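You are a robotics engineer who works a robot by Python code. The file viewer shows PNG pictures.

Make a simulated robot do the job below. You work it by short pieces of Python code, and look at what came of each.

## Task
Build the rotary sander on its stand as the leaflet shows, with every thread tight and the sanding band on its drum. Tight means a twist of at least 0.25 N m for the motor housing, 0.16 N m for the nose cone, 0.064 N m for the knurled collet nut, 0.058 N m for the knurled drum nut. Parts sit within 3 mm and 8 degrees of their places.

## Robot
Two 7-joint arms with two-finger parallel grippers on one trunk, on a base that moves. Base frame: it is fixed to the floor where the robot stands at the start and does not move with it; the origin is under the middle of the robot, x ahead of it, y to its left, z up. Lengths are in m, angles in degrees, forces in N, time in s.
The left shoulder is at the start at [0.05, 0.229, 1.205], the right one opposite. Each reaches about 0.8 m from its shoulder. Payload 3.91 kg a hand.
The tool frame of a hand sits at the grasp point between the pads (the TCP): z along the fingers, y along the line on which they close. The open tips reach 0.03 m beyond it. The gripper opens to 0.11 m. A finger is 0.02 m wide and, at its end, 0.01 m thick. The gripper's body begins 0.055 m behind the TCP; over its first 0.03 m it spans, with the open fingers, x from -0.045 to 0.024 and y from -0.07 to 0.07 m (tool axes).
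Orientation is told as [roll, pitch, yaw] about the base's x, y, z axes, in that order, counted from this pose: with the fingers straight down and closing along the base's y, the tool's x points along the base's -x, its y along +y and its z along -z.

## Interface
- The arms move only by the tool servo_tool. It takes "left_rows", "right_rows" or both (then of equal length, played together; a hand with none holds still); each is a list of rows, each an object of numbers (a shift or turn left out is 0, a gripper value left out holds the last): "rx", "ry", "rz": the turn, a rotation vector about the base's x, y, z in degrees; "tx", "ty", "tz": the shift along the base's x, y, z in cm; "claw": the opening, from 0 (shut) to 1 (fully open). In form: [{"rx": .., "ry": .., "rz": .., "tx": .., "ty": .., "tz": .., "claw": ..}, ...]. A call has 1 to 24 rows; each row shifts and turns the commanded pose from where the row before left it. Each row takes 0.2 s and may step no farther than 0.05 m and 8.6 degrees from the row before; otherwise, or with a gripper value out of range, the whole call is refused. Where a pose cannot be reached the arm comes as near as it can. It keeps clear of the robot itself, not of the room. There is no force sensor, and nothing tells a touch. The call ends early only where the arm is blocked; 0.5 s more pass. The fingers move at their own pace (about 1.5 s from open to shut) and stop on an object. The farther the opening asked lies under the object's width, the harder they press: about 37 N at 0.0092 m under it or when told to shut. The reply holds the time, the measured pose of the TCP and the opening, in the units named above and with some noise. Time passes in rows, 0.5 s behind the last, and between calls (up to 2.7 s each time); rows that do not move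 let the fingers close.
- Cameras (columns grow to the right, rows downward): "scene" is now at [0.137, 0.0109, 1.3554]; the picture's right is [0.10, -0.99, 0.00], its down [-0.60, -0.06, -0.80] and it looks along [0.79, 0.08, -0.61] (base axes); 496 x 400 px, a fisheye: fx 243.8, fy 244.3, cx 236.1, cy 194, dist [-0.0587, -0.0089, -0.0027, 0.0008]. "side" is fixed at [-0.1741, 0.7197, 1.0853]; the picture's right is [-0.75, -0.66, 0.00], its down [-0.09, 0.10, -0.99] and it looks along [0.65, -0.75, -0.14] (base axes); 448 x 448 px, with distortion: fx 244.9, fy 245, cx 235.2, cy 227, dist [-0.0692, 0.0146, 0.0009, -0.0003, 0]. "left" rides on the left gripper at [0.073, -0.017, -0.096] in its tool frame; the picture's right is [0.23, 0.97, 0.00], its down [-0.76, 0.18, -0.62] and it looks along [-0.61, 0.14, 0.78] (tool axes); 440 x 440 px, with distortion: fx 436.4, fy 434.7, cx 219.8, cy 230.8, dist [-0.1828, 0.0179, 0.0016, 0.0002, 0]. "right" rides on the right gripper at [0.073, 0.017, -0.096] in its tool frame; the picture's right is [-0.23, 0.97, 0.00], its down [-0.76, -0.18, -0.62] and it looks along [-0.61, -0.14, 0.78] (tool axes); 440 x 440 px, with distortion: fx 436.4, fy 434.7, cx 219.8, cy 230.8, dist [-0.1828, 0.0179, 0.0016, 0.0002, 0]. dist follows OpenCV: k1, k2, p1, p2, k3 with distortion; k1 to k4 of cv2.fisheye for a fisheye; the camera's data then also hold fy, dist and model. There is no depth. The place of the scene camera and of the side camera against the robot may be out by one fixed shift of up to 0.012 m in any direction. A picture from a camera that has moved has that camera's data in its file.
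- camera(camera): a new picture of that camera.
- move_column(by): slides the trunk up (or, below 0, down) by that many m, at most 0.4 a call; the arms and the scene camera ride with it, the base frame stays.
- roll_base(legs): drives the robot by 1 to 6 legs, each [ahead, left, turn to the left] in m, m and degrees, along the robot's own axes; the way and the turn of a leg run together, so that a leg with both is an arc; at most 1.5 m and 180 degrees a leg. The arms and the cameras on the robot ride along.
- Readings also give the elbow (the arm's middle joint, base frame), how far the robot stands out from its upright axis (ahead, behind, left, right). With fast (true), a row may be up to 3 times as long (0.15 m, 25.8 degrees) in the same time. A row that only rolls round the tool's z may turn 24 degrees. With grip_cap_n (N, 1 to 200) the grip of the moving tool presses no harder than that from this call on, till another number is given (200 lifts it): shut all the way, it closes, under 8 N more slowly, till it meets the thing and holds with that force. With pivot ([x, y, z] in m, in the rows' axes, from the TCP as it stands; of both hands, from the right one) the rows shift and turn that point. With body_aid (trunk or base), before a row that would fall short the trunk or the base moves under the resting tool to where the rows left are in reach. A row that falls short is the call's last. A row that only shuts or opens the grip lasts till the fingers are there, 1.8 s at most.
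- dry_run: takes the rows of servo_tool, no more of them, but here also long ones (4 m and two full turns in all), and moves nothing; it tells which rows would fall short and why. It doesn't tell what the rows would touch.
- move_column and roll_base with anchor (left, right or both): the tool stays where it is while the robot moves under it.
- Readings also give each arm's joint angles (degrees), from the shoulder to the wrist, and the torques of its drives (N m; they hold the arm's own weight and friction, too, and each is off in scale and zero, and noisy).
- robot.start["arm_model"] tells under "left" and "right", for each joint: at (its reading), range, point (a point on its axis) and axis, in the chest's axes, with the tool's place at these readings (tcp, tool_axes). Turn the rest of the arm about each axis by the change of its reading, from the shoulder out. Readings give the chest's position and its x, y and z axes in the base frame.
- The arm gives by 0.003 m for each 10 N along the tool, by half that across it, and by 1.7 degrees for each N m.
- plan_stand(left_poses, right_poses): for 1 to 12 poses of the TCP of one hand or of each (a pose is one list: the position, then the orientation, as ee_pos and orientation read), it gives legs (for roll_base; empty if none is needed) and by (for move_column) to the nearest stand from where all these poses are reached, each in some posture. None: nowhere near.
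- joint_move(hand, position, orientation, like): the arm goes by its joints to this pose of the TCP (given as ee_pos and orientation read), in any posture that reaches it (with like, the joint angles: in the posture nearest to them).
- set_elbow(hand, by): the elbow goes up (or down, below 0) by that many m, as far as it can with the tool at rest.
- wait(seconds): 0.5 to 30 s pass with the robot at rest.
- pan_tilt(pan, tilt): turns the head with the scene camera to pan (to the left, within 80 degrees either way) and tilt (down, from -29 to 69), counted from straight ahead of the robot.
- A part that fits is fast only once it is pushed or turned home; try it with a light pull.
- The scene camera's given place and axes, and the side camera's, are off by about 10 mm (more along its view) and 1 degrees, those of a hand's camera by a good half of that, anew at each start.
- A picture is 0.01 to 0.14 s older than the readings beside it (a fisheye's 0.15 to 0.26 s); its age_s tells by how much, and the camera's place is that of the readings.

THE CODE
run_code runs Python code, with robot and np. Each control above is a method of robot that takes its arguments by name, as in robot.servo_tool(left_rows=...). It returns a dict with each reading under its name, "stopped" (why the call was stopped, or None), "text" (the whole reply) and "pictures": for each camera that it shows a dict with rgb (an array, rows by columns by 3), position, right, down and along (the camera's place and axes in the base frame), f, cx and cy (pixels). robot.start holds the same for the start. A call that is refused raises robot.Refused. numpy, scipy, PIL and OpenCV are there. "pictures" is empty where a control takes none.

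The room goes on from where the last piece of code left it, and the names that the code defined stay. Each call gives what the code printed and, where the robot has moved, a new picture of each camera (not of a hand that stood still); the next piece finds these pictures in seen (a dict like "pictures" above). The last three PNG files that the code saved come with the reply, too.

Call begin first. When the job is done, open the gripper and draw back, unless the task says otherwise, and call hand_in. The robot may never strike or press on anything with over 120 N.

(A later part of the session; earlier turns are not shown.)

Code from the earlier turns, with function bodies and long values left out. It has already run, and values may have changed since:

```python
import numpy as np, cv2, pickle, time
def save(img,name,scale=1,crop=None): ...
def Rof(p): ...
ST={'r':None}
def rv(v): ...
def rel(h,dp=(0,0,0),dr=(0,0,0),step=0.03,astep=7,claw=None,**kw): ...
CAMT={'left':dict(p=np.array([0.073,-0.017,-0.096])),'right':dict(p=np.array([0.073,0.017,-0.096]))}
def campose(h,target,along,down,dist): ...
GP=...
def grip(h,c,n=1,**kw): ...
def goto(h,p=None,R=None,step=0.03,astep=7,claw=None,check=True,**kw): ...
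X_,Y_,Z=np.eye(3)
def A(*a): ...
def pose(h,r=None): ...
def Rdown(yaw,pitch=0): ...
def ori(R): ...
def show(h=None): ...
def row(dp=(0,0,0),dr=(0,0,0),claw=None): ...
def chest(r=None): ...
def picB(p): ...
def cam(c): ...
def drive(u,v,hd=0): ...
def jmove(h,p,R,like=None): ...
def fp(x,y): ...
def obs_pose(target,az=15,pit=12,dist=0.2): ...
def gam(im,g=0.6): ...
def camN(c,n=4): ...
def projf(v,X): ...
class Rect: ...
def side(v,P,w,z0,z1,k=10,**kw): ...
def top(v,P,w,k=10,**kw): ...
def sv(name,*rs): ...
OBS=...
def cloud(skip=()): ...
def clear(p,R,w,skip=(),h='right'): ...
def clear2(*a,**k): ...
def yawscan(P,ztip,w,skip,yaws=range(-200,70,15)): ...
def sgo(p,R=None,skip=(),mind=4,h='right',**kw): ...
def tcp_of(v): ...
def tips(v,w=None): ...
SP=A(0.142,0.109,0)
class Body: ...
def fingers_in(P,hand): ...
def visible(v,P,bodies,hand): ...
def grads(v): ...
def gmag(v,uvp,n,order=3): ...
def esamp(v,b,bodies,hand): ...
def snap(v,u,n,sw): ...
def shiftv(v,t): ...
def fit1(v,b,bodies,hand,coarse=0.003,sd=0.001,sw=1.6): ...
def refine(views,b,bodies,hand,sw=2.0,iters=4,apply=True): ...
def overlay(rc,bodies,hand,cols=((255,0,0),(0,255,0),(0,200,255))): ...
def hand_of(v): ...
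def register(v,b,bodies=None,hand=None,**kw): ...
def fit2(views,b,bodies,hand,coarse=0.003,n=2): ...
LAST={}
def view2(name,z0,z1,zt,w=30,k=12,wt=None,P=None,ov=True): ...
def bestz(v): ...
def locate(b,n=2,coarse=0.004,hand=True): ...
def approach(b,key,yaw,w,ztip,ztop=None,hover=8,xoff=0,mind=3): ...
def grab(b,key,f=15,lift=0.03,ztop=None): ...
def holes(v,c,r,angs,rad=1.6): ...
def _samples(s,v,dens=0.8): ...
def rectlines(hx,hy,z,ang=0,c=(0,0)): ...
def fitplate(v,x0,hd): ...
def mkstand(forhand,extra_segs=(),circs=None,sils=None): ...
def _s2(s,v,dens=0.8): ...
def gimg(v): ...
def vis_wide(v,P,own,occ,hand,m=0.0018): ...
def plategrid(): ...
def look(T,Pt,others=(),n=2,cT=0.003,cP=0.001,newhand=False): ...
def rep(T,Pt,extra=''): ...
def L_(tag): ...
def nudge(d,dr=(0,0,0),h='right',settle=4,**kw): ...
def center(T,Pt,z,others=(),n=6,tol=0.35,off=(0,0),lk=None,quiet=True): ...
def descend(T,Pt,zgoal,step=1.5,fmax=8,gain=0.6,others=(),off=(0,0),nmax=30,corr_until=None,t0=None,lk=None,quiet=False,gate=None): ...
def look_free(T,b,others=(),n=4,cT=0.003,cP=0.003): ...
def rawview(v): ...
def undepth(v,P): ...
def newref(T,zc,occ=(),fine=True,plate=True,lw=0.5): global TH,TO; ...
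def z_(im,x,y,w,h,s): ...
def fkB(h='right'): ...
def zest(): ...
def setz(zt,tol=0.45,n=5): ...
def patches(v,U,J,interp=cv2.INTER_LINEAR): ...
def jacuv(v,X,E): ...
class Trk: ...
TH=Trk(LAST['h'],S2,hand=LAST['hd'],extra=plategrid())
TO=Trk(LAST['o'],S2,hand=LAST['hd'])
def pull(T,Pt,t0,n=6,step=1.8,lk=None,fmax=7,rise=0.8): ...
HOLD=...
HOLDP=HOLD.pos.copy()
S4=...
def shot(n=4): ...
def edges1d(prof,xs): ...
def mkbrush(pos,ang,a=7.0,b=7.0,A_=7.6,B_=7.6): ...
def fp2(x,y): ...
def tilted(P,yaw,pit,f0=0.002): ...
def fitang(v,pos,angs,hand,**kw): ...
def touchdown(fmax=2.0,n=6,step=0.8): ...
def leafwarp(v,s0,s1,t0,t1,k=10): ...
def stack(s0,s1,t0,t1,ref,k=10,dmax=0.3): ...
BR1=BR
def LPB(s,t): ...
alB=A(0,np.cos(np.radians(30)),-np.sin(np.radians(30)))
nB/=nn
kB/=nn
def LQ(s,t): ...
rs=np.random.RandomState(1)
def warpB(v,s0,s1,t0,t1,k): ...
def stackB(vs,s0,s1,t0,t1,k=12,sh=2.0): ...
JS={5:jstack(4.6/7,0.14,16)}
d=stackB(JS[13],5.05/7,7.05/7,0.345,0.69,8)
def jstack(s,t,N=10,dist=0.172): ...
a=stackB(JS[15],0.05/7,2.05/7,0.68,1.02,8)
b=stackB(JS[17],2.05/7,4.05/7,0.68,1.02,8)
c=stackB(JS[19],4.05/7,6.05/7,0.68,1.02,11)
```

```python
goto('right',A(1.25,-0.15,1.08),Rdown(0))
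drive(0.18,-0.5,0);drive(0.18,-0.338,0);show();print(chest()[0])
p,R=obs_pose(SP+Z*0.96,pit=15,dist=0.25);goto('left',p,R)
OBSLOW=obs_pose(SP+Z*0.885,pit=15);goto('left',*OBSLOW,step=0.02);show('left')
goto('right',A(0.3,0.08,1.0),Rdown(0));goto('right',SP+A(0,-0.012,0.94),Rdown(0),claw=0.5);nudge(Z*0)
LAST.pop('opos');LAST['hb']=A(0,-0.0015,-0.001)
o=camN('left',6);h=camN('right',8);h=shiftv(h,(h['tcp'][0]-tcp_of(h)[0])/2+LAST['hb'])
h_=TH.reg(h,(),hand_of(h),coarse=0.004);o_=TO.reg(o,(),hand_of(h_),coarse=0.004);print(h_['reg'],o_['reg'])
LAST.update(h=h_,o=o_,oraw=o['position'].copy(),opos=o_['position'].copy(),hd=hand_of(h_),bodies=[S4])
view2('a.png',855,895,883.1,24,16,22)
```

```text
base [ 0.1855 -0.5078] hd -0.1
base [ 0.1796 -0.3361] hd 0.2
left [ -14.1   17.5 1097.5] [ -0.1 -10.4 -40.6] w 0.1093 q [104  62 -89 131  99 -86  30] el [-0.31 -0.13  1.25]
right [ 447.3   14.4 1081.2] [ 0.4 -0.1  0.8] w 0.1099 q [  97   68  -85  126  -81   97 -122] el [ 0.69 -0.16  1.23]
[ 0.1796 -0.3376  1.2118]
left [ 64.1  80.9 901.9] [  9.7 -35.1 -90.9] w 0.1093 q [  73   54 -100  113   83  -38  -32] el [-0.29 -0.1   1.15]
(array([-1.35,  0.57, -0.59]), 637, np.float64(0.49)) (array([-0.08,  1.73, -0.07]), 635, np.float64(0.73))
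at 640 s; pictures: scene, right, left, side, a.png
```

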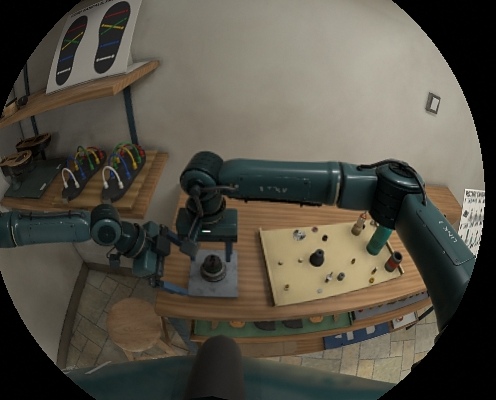

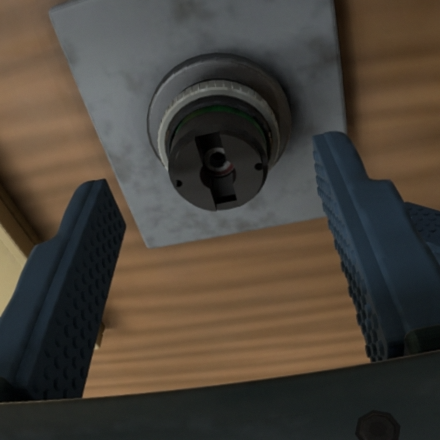

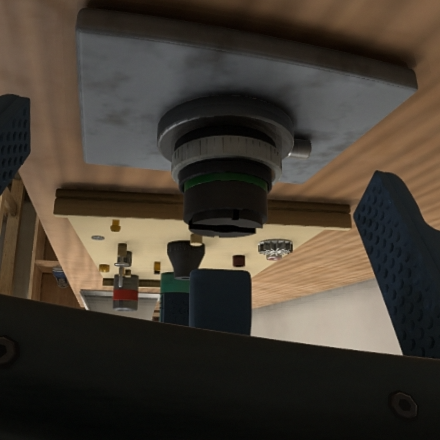

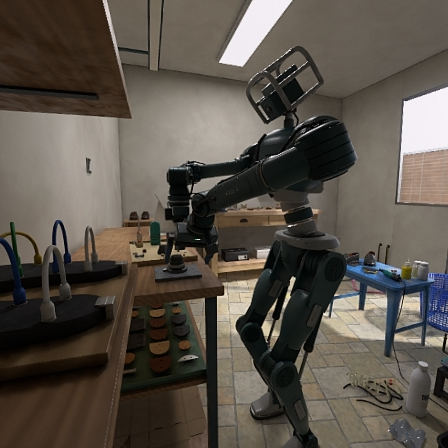

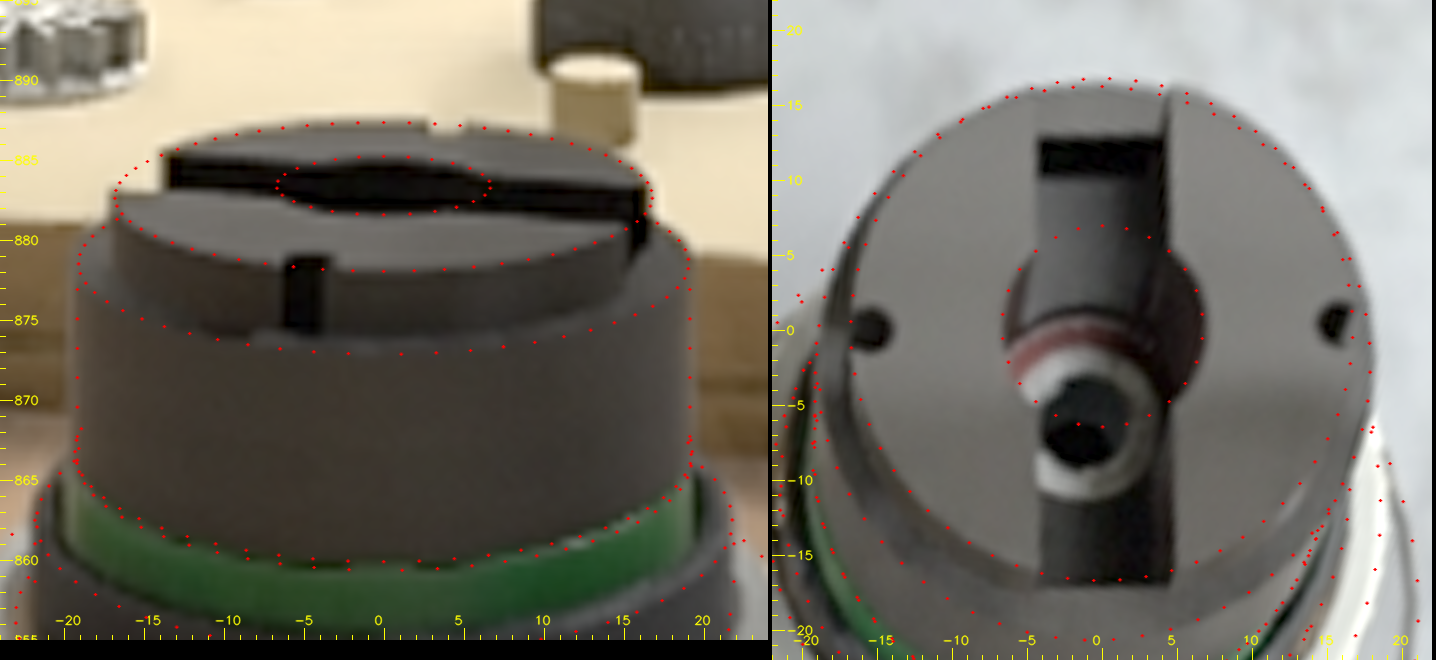

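```python
SL=Body('slot',[],[],[]);SL.circs=np.zeros((0,2))
sl_lines=[(A(x,y0,883.2),A(x,y1,883.2)) for x in(-4.25,4.6) for y0,y1 in((5.5,15.5),(-15.5,-5.5))]+[(A(-4,y,879.2),A(4.4,y,879.2)) for y in(-15.3,15.3)]
def linepts(ls,n=8): return np.vstack([a+(b-a)*np.linspace(0.1,0.9,n)[:,None] for a,b in ls])/1000
h=undepth(LAST['h'],SP+Z*0.88);hd=hand_of(h)
S4.segs=[s for s in S4.segs if not(s[0]==6.7 and s[1]==16.6)]
TH=Trk(h,S4,hand=hd,extra=np.vstack([plategrid(),linepts(sl_lines)+SP]));TO=Trk(LAST['o'],S4,hand=hd);LAST['hb']=h['position']-rawview(h)['position']
S4.segs.append((6.7,16.6,879.2,883.1));TH.own=[Body('x',S4.segs[:-1],[],[],SP)]
goto('right',SP+Z*0.97,Rdown(-20),claw=0.17)
BR=mkbrush(BR1.pos,0,6.5,7.2,7.1,7.9)
sgo(A(0.5,0.12,0.95),Rdown(-90));sgo(A(*BR.pos[:2],0.9),Rdown(-90))
h=approach(BR,'brush1',-90,19,837.4,mind=2);setz(867.4)
h=locate(BR,4,coarse=0.0015);ang=fitang(h,BR.pos,np.arange(-8,9,2),hand_of(h),a=6.5,b=7.2,A_=7.1,B_=7.9);p,R=tcp_of(h);L0=R.T@(BR.pos-p);print('before',L0*1000,ang)
a=overlay(top(h,BR.pos,14,14),[BR],hand_of(h))
grip('right',0.0,grip_cap_n=10);print(ST['r']['right_gripper_width'])
rel('right',Z*0.006,step=0.002);rel('right',Z*0.03,step=0.01);OBS.pop('brush1')
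sgo(A(0.5,0.12,0.95));sgo(A(0.25,0.12,0.96),Rdown(0));goto('right',SP+A(0,0.0113,0.95),Rdown(0.4));goto('right',SP+A(0,0.0113,0.93),Rdown(0.4),step=0.01);nudge(Z*0);show('right')
L0[1]=0;BR=mkbrush(SP,0.4,7.2,6.5,7.9,7.1);BR.inhand=CAMT['right']['R'].T@(L0-CAMT['right']['p'])
def regboth(occ,n=3,cT=0.003):
    o=camN('left',n);h=camN('right',n)
    if 'opos' in LAST and np.linalg.norm(o['position']-LAST['oraw'])<0.0035:
        LAST['oraw']=o['position'].copy();o=shiftv(o,LAST['opos']-o['position']);co=0.0012
    else: LAST['oraw']=o['position'].copy();co=0.004
    h=shiftv(h,(h['tcp'][0]-tcp_of(h)[0])/2+LAST.get('hb',0));raw=h['position']-LAST.get('hb',0)
    for b in occ:
        if getattr(b,'inhand',None) is not None: b.pos=h['position']+Rof(h)@b.inhand
    h=TH.reg(h,occ,hand_of(h),coarse=cT);LAST['hb']=0.5*LAST.get('hb',0)+0.5*(h['position']-raw)
    for b in occ:
        if getattr(b,'inhand',None) is not None: b.pos=h['position']+Rof(h)@b.inhand
    hd=hand_of(h);o=TO.reg(o,occ,hd,coarse=co,sd=0.0004);LAST['opos']=o['position'].copy();LAST.update(o=o,h=h,hd=hd);return o,h
o,h=regboth([BR],6,0.004);print(h['reg'],o['reg'],(BR.pos-SP)*1000)
sv('a.png',a,overlay(side(o,BR.pos,14,878,908,16),[BR],None),overlay(top(h,BR.pos-Z*0.014,14,18),[BR],None))
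```

```text
hover [ -0.1   1.4 -35.9] 0.49
low [ 1.  -1.5 -5.3] 0.51
low [-0.9  0.8  1.2] 0.46
low [0.4 1.  0.8] 0.4
z 867.26
before [-0.7304 -0.7383 24.0724] -0.4110611452469744
0.0071
right [144.2 119.7 929.8] [-0.1  0.   0.2] w 0.0071 q [  80    6  -94   80  -99   84 -106] el [0.42 0.02 1.16]
(array([0.12, 0.68, 0.53]), 702, np.float64(0.71)) (array([-0.06, -0.  ,  0.01]), 654, np.float64(0.94)) [  3.1172   8.628  904.7237]
at 663 s; pictures: scene, right, side, a.png
```

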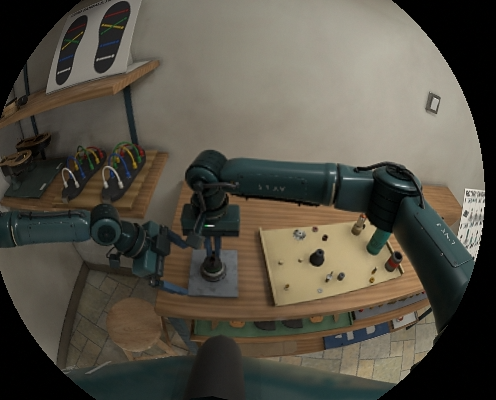

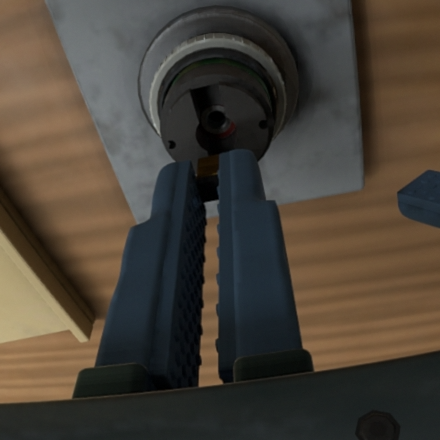

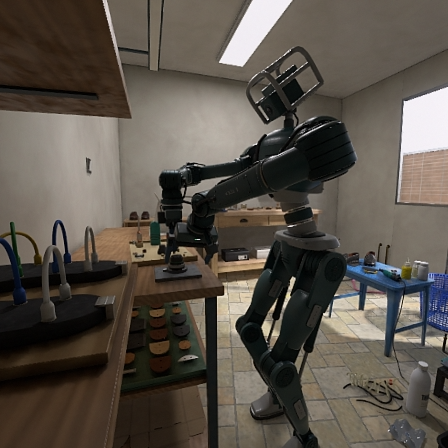

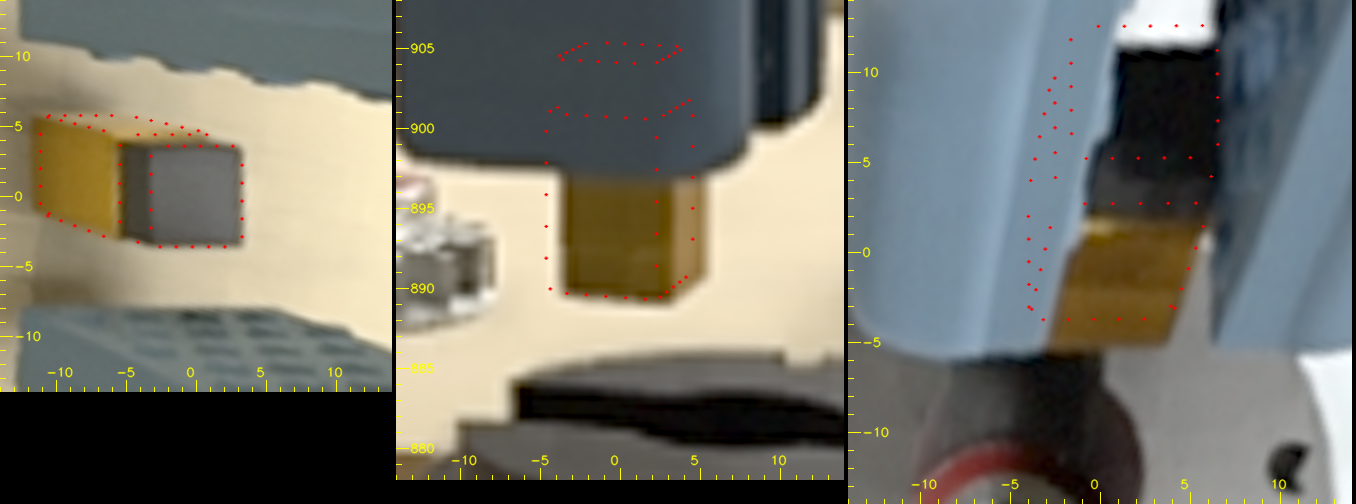

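```python
def fixin(b,d):
    h=LAST['h'];b.pos=b.pos+np.asarray(d)/1000;b.inhand=Rof(h).T@(b.pos-h['position'])
def lkb(b):
    def f(c=0.002):
        regboth([b],2,c);b.res=0;b.q=0;LAST['bodies']=[S4,b]
    return f
fixin(BR,(0,-1.1,-0.25))
center(S4,BR,899.2,tol=0.4,n=8,off=(0.1,11.0),lk=lkb(BR))
o,h=regboth([BR],6,0.001);print((BR.pos-SP)*1000)
P=SP+A(0.0001,0.011,0)
sv('a.png',overlay(side(o,P,14,874,902,18),[BR],None),overlay(top(h,P+Z*0.8832,14,18),[BR],None).dots(linepts(sl_lines)+SP,(0,255,0)))
```

```text
d=(+0.65,+10.63) z=898.72 res=0 q=0 reg=0.7,0.92 sl=(0.0,0.0,0.0) centred in 7
[  0.6461  10.6249 898.7412]
at 672 s; pictures: scene, right, side, a.png
```

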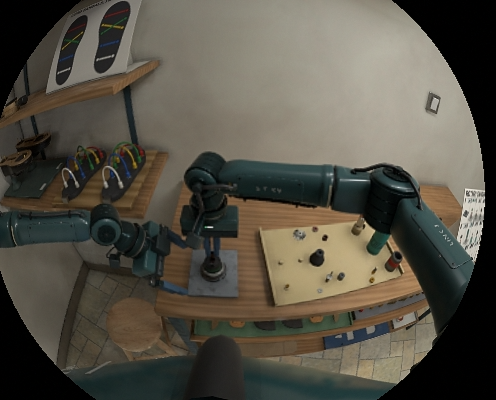

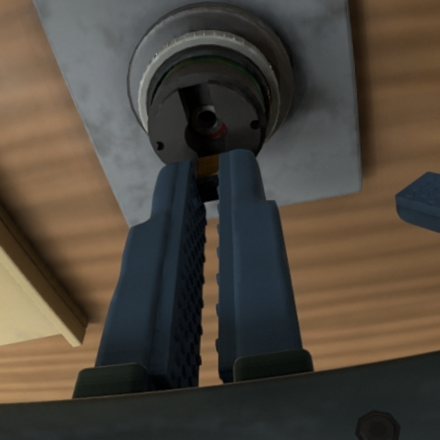

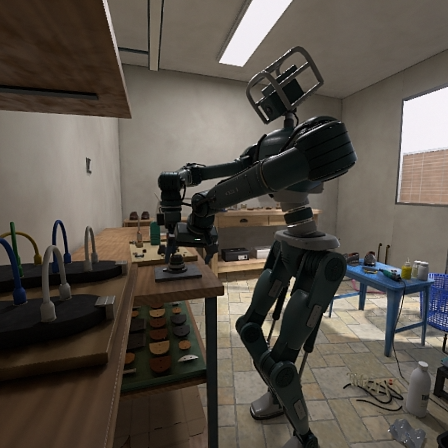

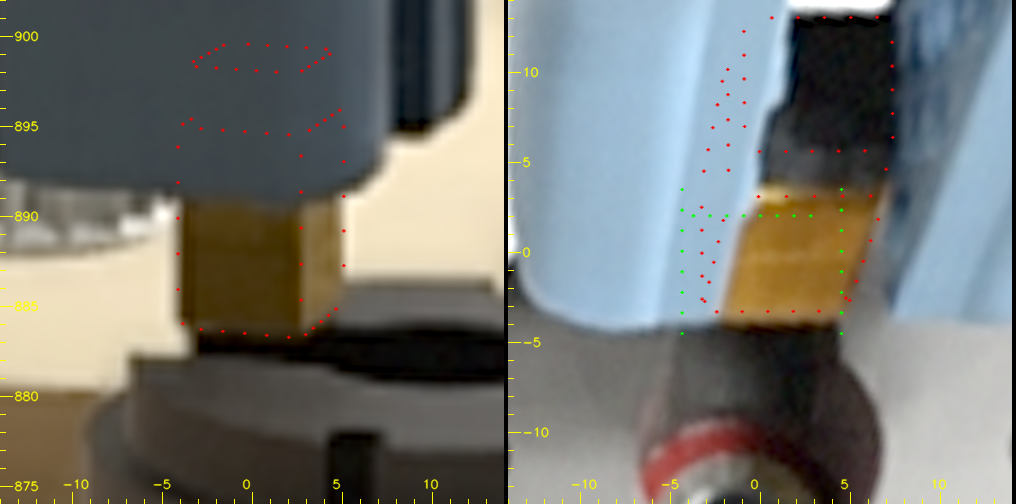

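```python
descend(S4,BR,886,step=0.9,fmax=3,off=(0.25,10.9),gate=(897.3,899.5,0.55),lk=lkb(BR),gain=0.5,nmax=25)
o,h=regboth([BR],4,0.001)
sv('a.png',overlay(side(o,P,14,874,902,18),[BR],None),overlay(top(h,P+Z*0.8832,14,18),[BR],None))
```

```text
d=(-0.34,+10.75) z=897.52 res=0 q=0 reg=0.68,0.92 sl=(0.0,0.0,0.0) F=[-0. -0. -0.] lag=0.0
d=(-0.31,+10.81) z=898.63 res=0 q=0 reg=0.68,0.92 sl=(0.0,0.0,0.0) F=[-0.1 -0.4  0.4] lag=1.1
d=(-0.31,+10.78) z=898.50 res=0 q=0 reg=0.68,0.92 sl=(0.0,0.0,0.0) F=[ 0.6 -0.5  0.8] lag=0.9
d=(+0.70,+10.81) z=899.55 res=0 q=0 reg=0.69,0.93 sl=(0.0,0.0,0.0) F=[ 0.6 -0.9  0.5] lag=1.8
d=(+0.69,+10.78) z=898.54 res=0 q=0 reg=0.7,0.92 sl=(0.0,0.0,0.0) F=[ 0.8 -0.6  0.4] lag=1.5
d=(-0.21,+10.82) z=897.16 res=0 q=0 reg=0.61,0.87 sl=(0.0,0.0,0.0) F=[ 1.  -1.   1.5] lag=0.9
d=(+0.62,+10.75) z=896.05 res=0 q=0 reg=0.69,0.89 sl=(0.0,0.0,0.0) F=[ 0.4 -0.6  0.2] lag=0.6
d=(+0.59,+10.76) z=896.09 res=0 q=0 reg=0.69,0.89 sl=(0.0,0.0,0.0) F=[ 0.1 -0.7  0.5] lag=1.5
d=(+0.59,+10.80) z=894.67 res=0 q=0 reg=0.69,0.89 sl=(0.0,0.0,0.0) F=[ 0.7 -0.1  0.3] lag=0.8
d=(+0.55,+11.70) z=893.75 res=0 q=0 reg=0.68,0.88 sl=(0.0,0.0,0.0) F=[-0.1  0.  -0. ] lag=0.7
d=(+0.58,+10.76) z=892.64 res=0 q=0 reg=0.68,0.89 sl=(0.0,0.0,0.0) F=[ 0.2 -0.2  0.1] lag=0.4
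d=(+0.55,+10.67) z=891.67 res=0 q=0 reg=0.69,0.89 sl=(0.0,0.0,0.0) F=[ 0.6 -0.8  0.9] lag=0.3
d=(-0.49,+10.63) z=891.81 res=0 q=0 reg=0.7,0.9 sl=(0.0,0.0,0.0) F=[-0.3 -0.   0.4] lag=1.3
d=(-0.46,+10.65) z=890.59 res=0 q=0 reg=0.69,0.9 sl=(0.0,0.0,0.0) F=[ 1.  -0.8  0.3] lag=0.9
d=(+0.85,+10.62) z=889.21 res=0 q=0 reg=0.68,0.89 sl=(0.0,0.0,0.0) F=[-0.  -0.3  0.4] lag=0.3
d=(-0.14,+11.62) z=888.60 res=0 q=0 reg=0.68,0.9 sl=(0.0,0.0,0.0) F=[ 0.2 -0.2  1.3] lag=0.6
d=(+0.43,+11.61) z=888.68 res=0 q=0 reg=0.66,0.88 sl=(0.0,0.0,0.0) F=[-1.  -0.7  2.5] lag=1.5
d=(+0.43,+11.60) z=888.64 res=0 q=0 reg=0.66,0.83 sl=(0.0,0.0,0.0) F=[ 0.7 -1.   4.6] lag=2.2
contact
at 692 s; pictures: scene, right, side, a.png
```

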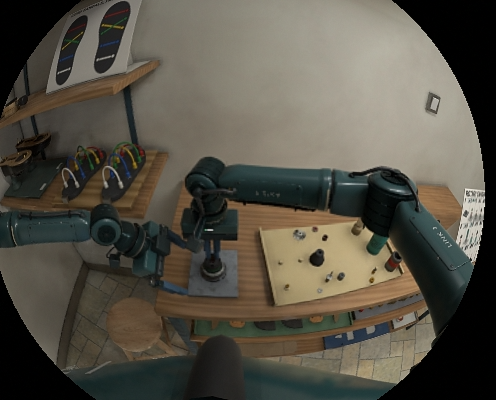

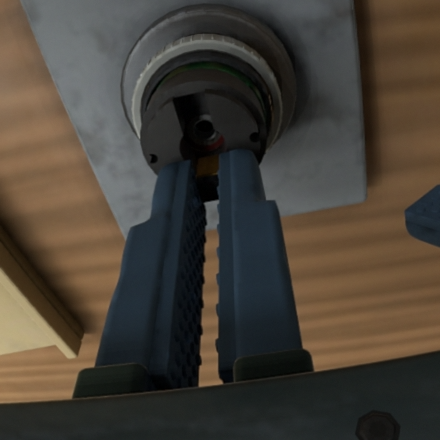

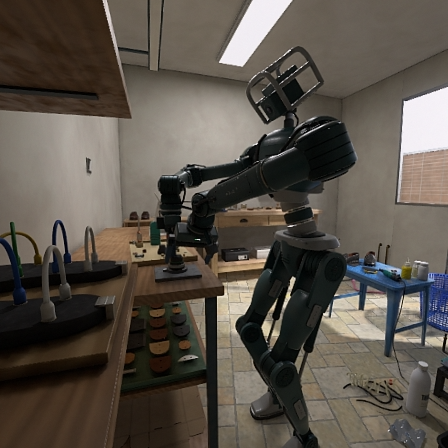

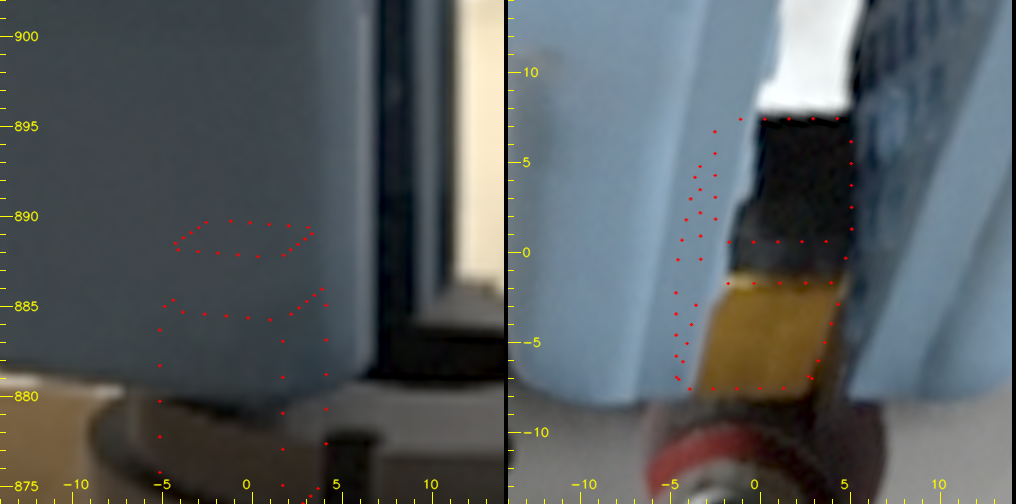

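```python
nudge(Z*0.0018);grip('right',0.14);rel('right',Z*0.012,step=0.004);grip('right',0.4);rel('right',Z*0.012,step=0.006);nudge(Z*0)
BR.inhand=None;o,h=regboth([BR],6,0.003)
fit2([h,o],BR,[S4,BR],LAST['hd'],coarse=0.001);print((BR.pos-SP)*1000,BR.res,BR.q)
BRA=BR
sv('a.png',side(o,SP,22,870,900,16),overlay(top(h,SP+Z*0.8886,20,12),[BR],None))
goto('right',SP+Z*0.97,Rdown(0),claw=0.17)
BR=mkbrush(A(0.5788,0.0817,0.8432),0,7.2,6.5,7.9,7.1);OBS['brush2']=[(.5788,.0817,.0053,.8432)]
sgo(A(0.5,0.08,0.95),Rdown(0));sgo(A(0.575,0.075,0.9),Rdown(0))
yawscan(A(0.5788,0.0817-0.004,0),0.8375,0.016,['brush2'],[-5,0,5])
```

```text
[  0.3784  11.4825 890.1196] 0.18 [0.41, 0.61]
[(-5, 0.0, 'peg3'), (0, 0.0, 'peg3'), (5, 0.0, 'peg3')]
at 703 s; pictures: scene, right, side, a.png
```

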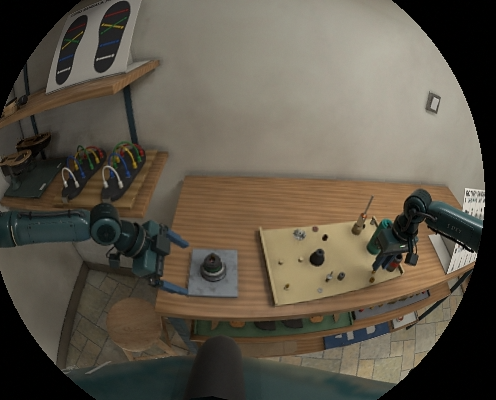

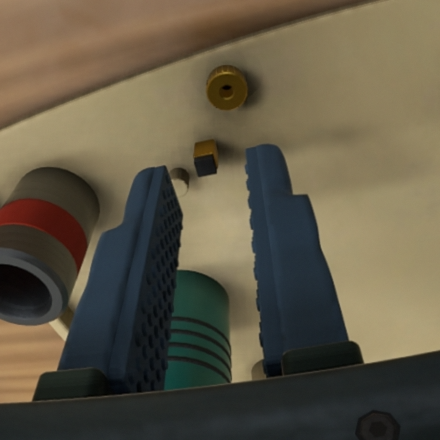

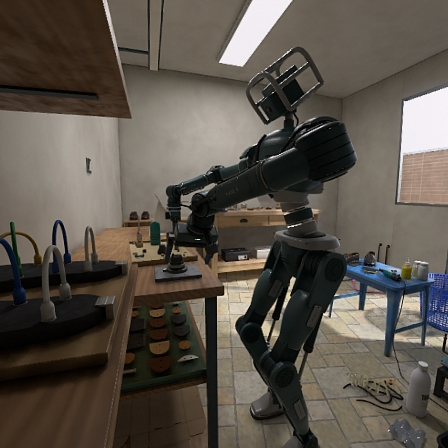

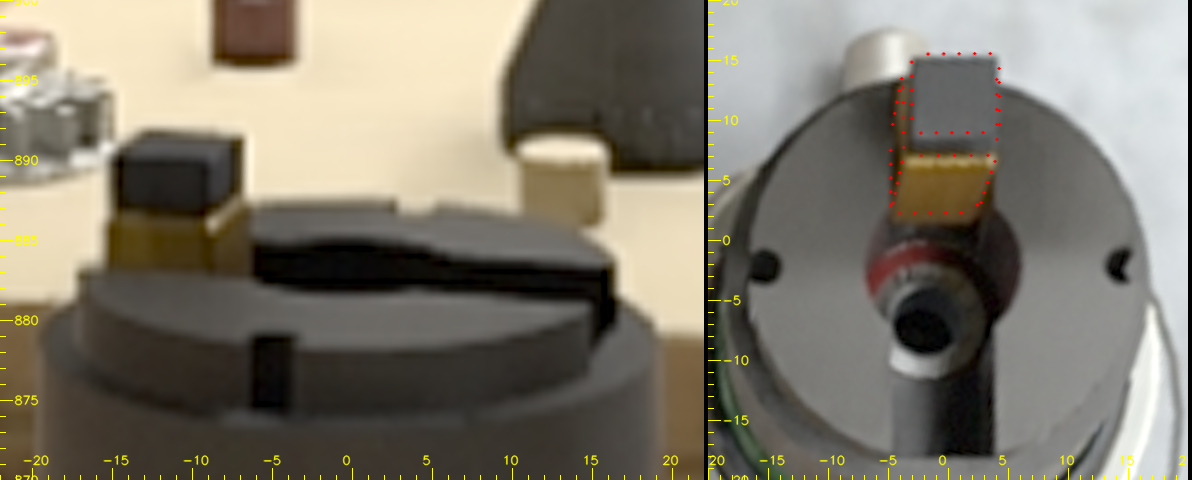

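```python
def mkbrush2(pos,ang):
    b=mkbrush(pos,ang,7.2,6.5,7.9,7.1)
    b.lines=[(np.where((np.arange(3)==2)&(p<-14),-15.0,p),np.where((np.arange(3)==2)&(q<-14),-15.0,q)) for p,q in b.lines];return b
BR=mkbrush2(A(0.5788,0.0817,0.8437),0);OBS['peg3']=[(.5926,.0914,.0042,.8372)]
h=approach(BR,'brush2',0,16,839.5,xoff=-3,mind=0.5);setz(868.3)
h=locate(BR,4,coarse=0.0015);ang=fitang(h,BR.pos,np.arange(-8,9,2),hand_of(h),a=7.2,b=6.5,A_=7.9,B_=7.1);p,R=tcp_of(h);L0=R.T@(BR.pos-p);print('before',L0*1000,ang)
a=overlay(top(h,BR.pos,14,14),[BR],hand_of(h))
grip('right',0.0,grip_cap_n=10);print(ST['r']['right_gripper_width'])
rel('right',Z*0.006,step=0.002);rel('right',Z*0.03,step=0.01);OBS.pop('brush2')
sgo(A(0.55,0.07,0.95));sgo(A(0.25,0.10,0.96),Rdown(0));goto('right',SP+A(0,-0.0143,0.95),Rdown(0.4));goto('right',SP+A(0,-0.0143,0.932),Rdown(0.4),step=0.01);nudge(Z*0);show('right')
L0[1]=0;BR=mkbrush2(SP,0.4);BR.inhand=CAMT['right']['R'].T@(L0-CAMT['right']['p'])
o,h=regboth([BR,BRA],6,0.004);print(h['reg'],o['reg'],(BR.pos-SP)*1000)
sv('a.png',a,overlay(side(o,BR.pos,14,878,908,16),[BR],None),overlay(top(h,BR.pos-Z*0.015,14,18),[BR],None))
```

```text
hover [  0.6   3.7 -37.5] 0.46
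low [-0.5  0.5 -3.3] 0.44
low [ 0.1 -1.6  1.3] 0.57
low [ 0.   0.5 -1.2] 0.43
z 867.97
before [-3.6086  0.4066 24.1147] 2.321709712824674
0.0079
right [142.9  96.8 932.6] [-0.1 -0.3  0. ] w 0.0079 q [  80    8  -92   86 -100   86 -101] el [0.43 0.02 1.15]
(array([ 0.02,  0.1 , -0.28]), 548, np.float64(0.77)) (array([ 0.03,  0.  , -0.02]), 633, np.float64(0.95)) [  1.9161 -11.9607 907.875 ]
at 718 s; pictures: scene, right, side, a.png
```

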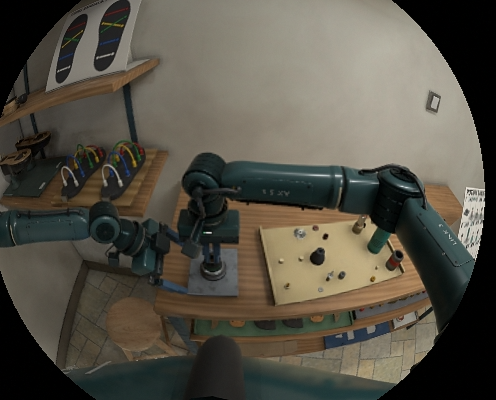

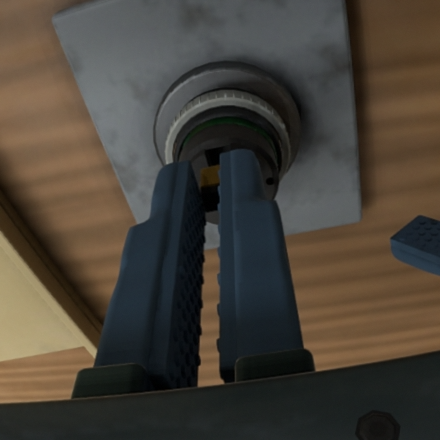

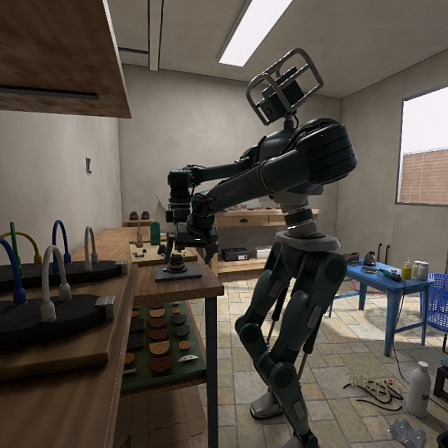

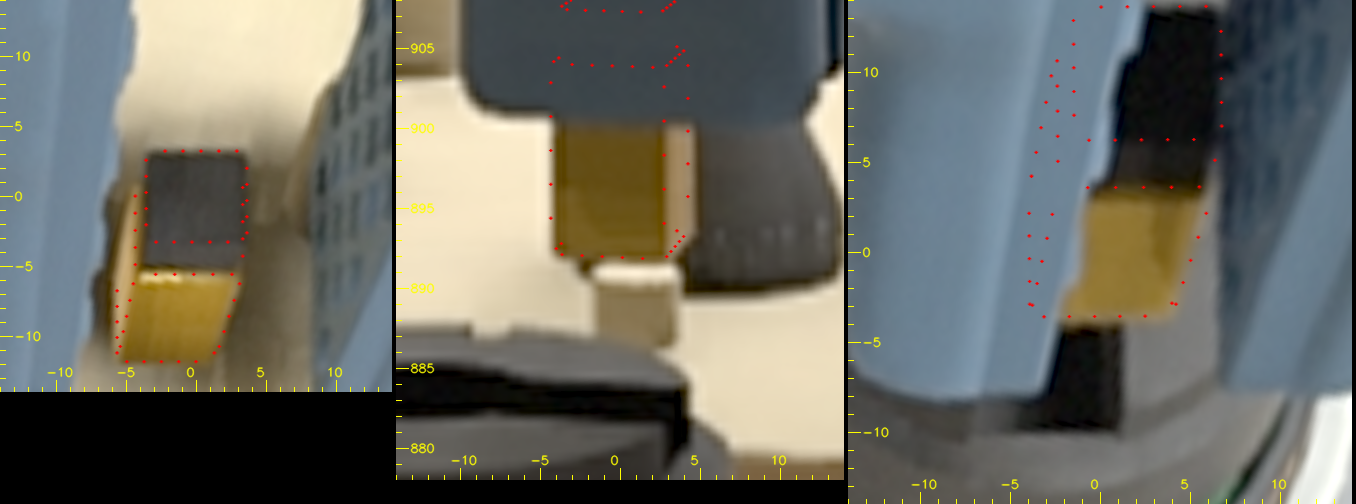

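```python
fixin(BR,(-0.25,-0.2,-0.15))
def lkb(b,oth=()):
    def f(c=0.002):
        regboth([b]+list(oth),2,c);b.res=0;b.q=0;LAST['bodies']=[S4,b]
    return f
center(S4,BR,900.3,tol=0.55,n=6,off=(0.25,-11.0),lk=lkb(BR,[BRA]))
why=descend(S4,BR,886,step=0.9,fmax=3,off=(0.25,-11.0),gate=(898,900.2,0.6),lk=lkb(BR,[BRA]),gain=0.5,nmax=28,quiet=True)
if BR.pos[2]<0.8912:
    nudge(Z*0.0018);grip('right',0.14);rel('right',Z*0.012,step=0.004);grip('right',0.4);rel('right',Z*0.012,step=0.006);nudge(A(0,0.01,0))
    BR.inhand=None;o,h=regboth([BR,BRA],6,0.003)
    fit2([h,o],BR,[S4,BR],LAST['hd'],coarse=0.001);print((BR.pos-SP)*1000,BR.res,BR.q)
    fit2([h,o],BRA,[S4,BRA],LAST['hd'],coarse=0.001);print((BRA.pos-SP)*1000,BRA.res,BRA.q)
o,h=LAST['o'],LAST['h']
sv('a.png',side(o,SP,22,870,900,16),top(h,SP+Z*0.890,20,12))
```

```text
d=(+0.14,-11.28) z=900.22 res=0 q=0 reg=0.77,0.92 sl=(0.0,0.0,0.0) centred in 4
d=(+0.39,-11.27) z=889.24 res=0 q=0 reg=0.76,0.85 sl=(0.0,0.0,0.0) F=[ 0.7 -0.   3.8] lag=1.7
contact
[  0.1648 -11.2231 890.0653] 0.04 [0.47, 0.55]
[  0.2937  11.5698 889.8945] 0.22 [0.48, 0.63]
at 744 s; pictures: scene, right, side, a.png
```

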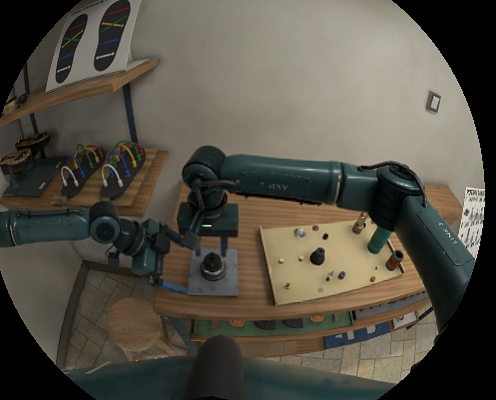

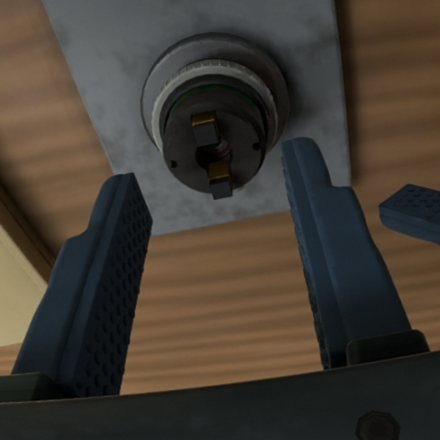

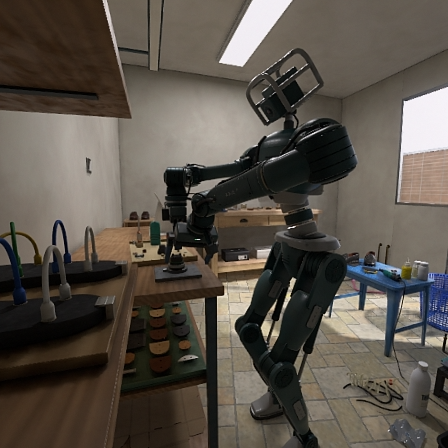

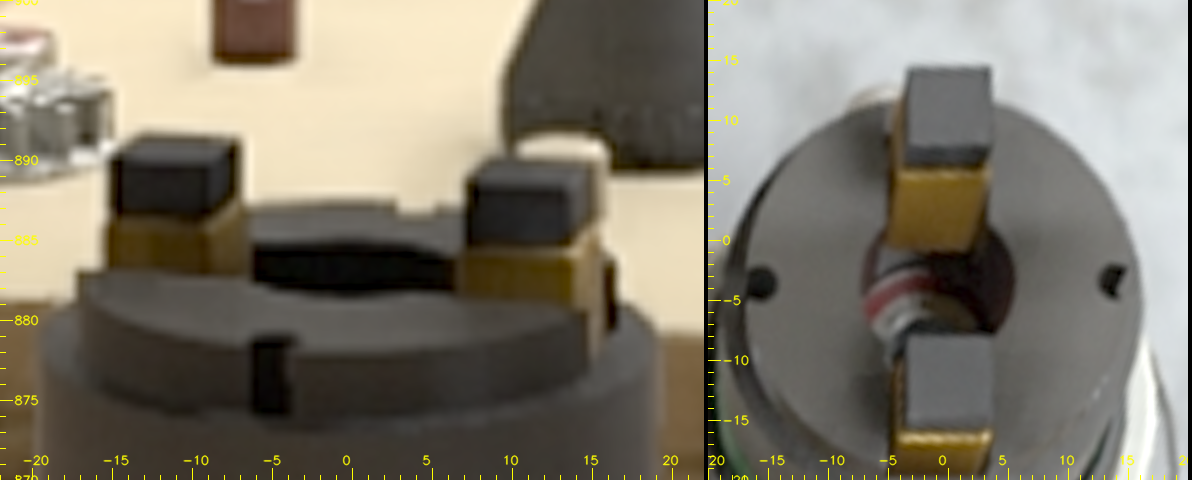

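```python
BRB=BR
p,R=obs_pose(SP+Z*0.905,pit=15);goto('left',p,R,step=0.02)
goto('right',SP+Z*0.955,Rdown(50),claw=0.5);nudge(Z*0)
o,h=regboth([BRA,BRB],6,0.004);print(h['reg'],o['reg'])
S5=mkstand(True,[(12,19.1,859,867.1),(6.7,19,867,879.2),(6.7,16.6,879.2,883.1)],circs=[(21.6,863.4),(19.1,867.0),(33.16,841.64)]);S5.lw=0.1
S5.subs.append(((HOLDP-SP)*1000,Body('b',[],HOLD.circs[:3],HOLD.sils)))
newref(S5,875,occ=[BRA,BRB],fine=False)
a=overlay(side(LAST['o'],SP,28,845,900,9),[S5,BRA],None);b=overlay(top(LAST['h'],SP+Z*0.883,28,9),[S5,BRA],None)
goto('right',SP+Z*1.0,Rdown(0))
STA=Body('stator',[(14,19,-53,0)],[(18.7,-0.2),(14.3,-0.2),(19,-53)],[(19,-50,-3)],A(.6493,.0924,.882))
SVw=[]
sgo(A(0.56,0.06,1.0),Rdown(-30))
for yaw in(-70,-5):
    R=Rdown(yaw);sgo(A(.6493,.0924,0.96)+R[:,0]*0.015,R);sgo(A(.6493,.0924,0.925)+R[:,0]*0.012,R);SVw.append(shot())
sv('a.png',a,b);sv('b.png',top(SVw[0],STA.pos,28,9),top(SVw[1],STA.pos,28,9),side(SVw[0],STA.pos,26,795,915,5),side(SVw[1],STA.pos,26,795,915,5))
```

```text
(array([0.38, 0.13, 0.59]), 662, np.float64(0.44)) (array([ 0.1 ,  0.94, -0.19]), 610, np.float64(0.66))
820 589 [ 0.0014 -0.0015 -0.0009]
at 761 s; pictures: scene, right, left, side, a.png, b.png
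```

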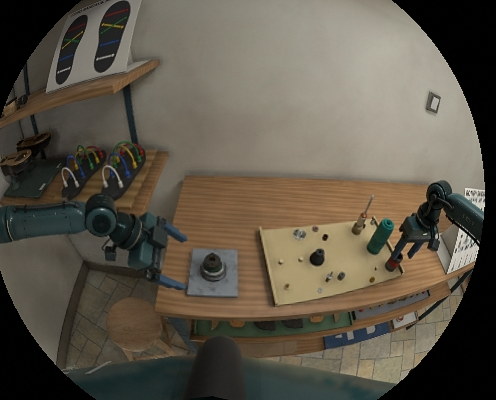

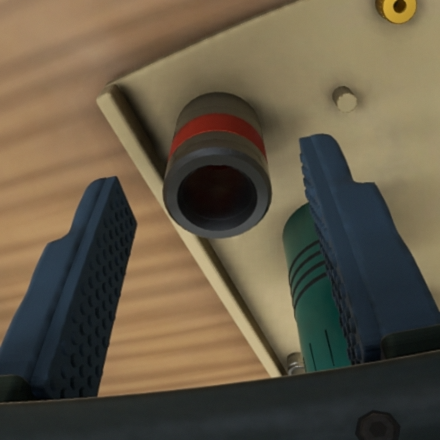

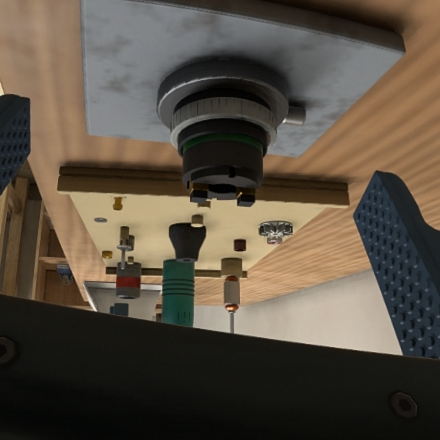

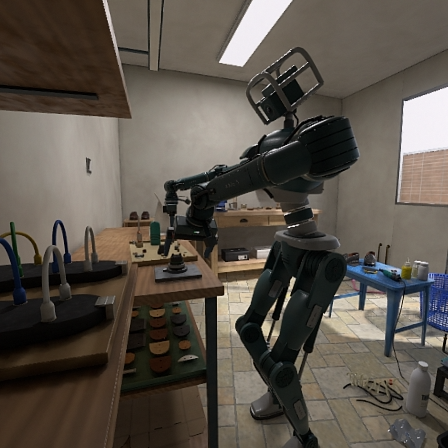

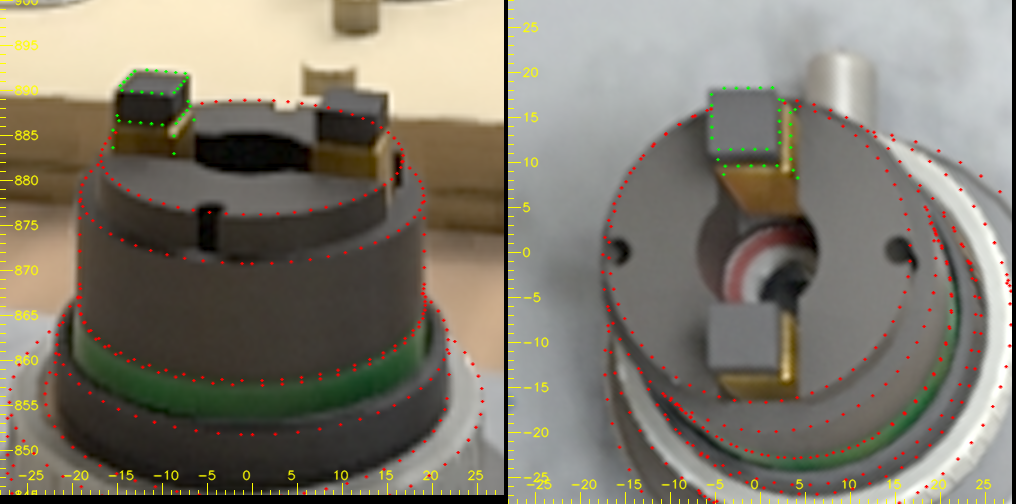

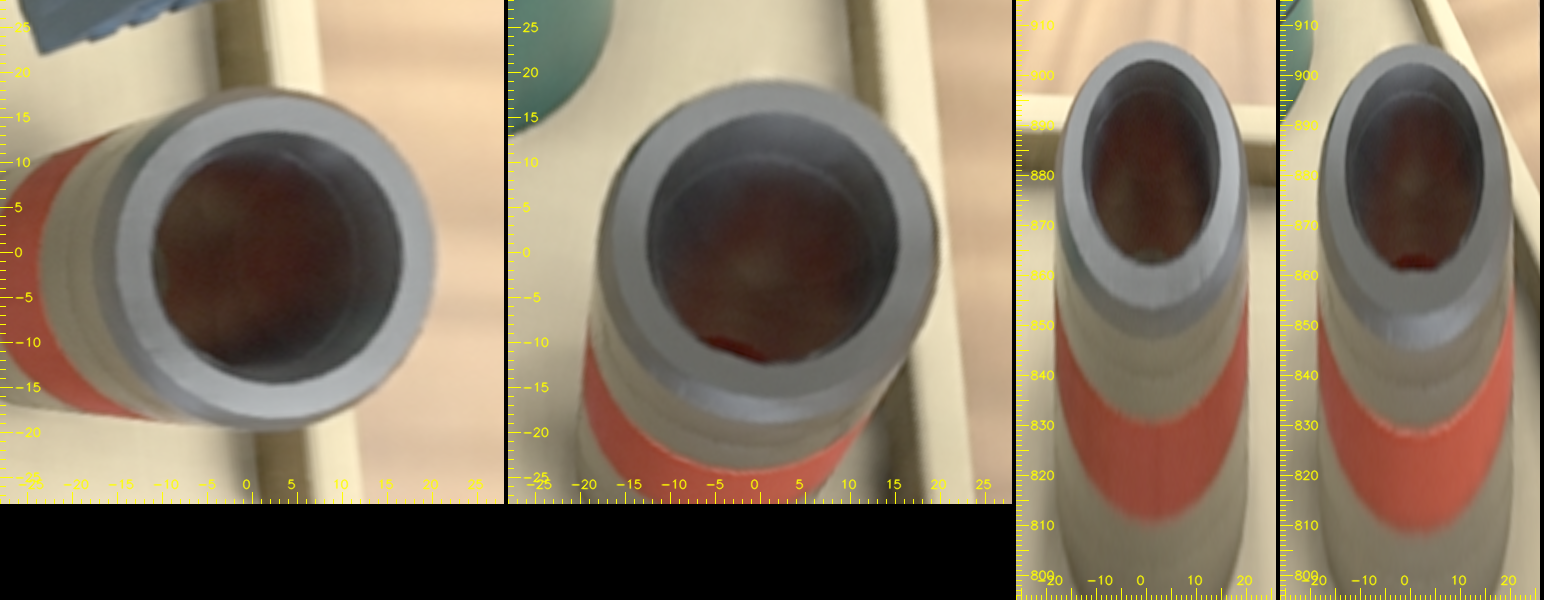

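```python
import os, inspect
print(sorted(os.listdir('.')))
show('right');show('left')
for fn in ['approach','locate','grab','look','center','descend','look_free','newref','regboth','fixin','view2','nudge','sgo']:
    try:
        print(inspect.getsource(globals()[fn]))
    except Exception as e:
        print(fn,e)
```

```text
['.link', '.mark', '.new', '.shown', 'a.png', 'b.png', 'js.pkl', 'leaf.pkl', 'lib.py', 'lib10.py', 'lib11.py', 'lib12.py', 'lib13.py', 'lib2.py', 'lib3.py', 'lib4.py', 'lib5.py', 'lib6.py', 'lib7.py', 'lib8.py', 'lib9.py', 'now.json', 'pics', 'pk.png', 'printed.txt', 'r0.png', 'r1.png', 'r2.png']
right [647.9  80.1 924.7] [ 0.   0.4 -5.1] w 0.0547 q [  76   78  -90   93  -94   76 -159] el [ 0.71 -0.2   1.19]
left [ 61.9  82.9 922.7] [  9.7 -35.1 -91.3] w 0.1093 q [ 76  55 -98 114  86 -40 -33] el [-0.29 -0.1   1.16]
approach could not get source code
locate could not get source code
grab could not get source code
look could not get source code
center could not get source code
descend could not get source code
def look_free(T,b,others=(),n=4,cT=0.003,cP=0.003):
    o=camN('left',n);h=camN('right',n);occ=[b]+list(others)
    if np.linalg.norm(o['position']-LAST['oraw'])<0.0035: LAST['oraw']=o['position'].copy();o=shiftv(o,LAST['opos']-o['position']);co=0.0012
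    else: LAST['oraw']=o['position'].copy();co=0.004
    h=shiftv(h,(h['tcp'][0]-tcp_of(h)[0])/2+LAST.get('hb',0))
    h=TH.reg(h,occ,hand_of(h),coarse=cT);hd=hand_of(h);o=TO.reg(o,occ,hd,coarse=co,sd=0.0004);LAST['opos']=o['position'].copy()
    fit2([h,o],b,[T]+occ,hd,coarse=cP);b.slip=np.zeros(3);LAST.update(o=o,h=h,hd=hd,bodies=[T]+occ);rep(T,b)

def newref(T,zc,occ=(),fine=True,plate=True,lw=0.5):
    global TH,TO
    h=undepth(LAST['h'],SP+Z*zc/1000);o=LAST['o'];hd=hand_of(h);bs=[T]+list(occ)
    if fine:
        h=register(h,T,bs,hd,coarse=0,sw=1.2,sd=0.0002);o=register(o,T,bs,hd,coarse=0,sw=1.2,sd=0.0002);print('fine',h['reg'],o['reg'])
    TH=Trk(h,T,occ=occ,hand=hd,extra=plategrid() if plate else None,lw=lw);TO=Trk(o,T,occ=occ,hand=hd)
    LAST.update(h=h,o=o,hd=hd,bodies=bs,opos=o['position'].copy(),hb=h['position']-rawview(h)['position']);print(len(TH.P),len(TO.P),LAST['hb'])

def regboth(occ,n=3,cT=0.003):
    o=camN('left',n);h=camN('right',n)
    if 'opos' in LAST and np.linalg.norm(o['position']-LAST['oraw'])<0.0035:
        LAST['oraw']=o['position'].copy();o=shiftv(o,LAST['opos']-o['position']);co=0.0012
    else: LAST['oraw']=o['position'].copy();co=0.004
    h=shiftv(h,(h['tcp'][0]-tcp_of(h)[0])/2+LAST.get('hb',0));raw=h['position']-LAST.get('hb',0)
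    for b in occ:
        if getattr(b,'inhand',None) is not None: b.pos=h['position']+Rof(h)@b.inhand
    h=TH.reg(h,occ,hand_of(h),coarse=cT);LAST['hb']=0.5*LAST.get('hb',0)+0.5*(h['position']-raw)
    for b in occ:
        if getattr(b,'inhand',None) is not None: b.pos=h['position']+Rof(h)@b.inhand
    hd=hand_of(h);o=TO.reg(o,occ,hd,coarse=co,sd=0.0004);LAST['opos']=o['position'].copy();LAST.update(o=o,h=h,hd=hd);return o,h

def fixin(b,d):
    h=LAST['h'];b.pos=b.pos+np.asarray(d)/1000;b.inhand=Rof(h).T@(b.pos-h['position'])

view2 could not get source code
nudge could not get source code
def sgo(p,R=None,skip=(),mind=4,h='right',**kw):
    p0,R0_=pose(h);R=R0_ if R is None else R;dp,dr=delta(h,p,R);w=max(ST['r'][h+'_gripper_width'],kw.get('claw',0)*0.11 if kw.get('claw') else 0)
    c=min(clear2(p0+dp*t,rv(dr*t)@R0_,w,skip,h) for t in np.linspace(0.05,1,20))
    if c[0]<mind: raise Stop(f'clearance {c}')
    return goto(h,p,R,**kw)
at 761 s; pictures: none, as the robot has not moved
```

```python
STA=Body('stator',[(13.9,19,-53,-2),(13.9,19,-2,0,17.6)],[(17.6,0),(13.9,0),(19,-52.8)],[(19,-50,-4)],pos=(0.6505,0.0925,0.8822))
h=locate(STA,n=4);print(STA.pos,STA.q, tcp_of(h)[0])
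a=overlay(top(h,STA.pos,28,9),[STA],hand_of(h));b=top(h,STA.pos,28,9)
sv('a.png',a,b);save(gam(h['rgb']),'b.png',2)
print(yawscan(STA.pos,0.862,0.05,['stator']))
```

```text
[0.6505 0.0938 0.8822] 0.4 [0.6473 0.0794 0.9245]
[(-200, 11.5, 'housing'), (-185, 24.0, 'rim'), (-170, 24.0, 'rim'), (-155, 24.0, 'rim'), (-140, 24.1, 'rim'), (-125, 24.7, 'rim'), (-110, 16.7, 'housing'), (-95, 4.4, 'housing'), (-80, 0.5, 'housing'), (-65, 0.5, 'housing'), (-50, 0.5, 'housing'), (-35, 0.5, 'housing'), (-20, 6.9, 'housing'), (-5, 9.3, 'housing'), (10, 16.3, 'housing'), (25, 18.9, 'housing'), (40, 17.6, 'housing'), (55, 12.7, 'housing')]
None
at 761 s; pictures: a.png, b.png
```

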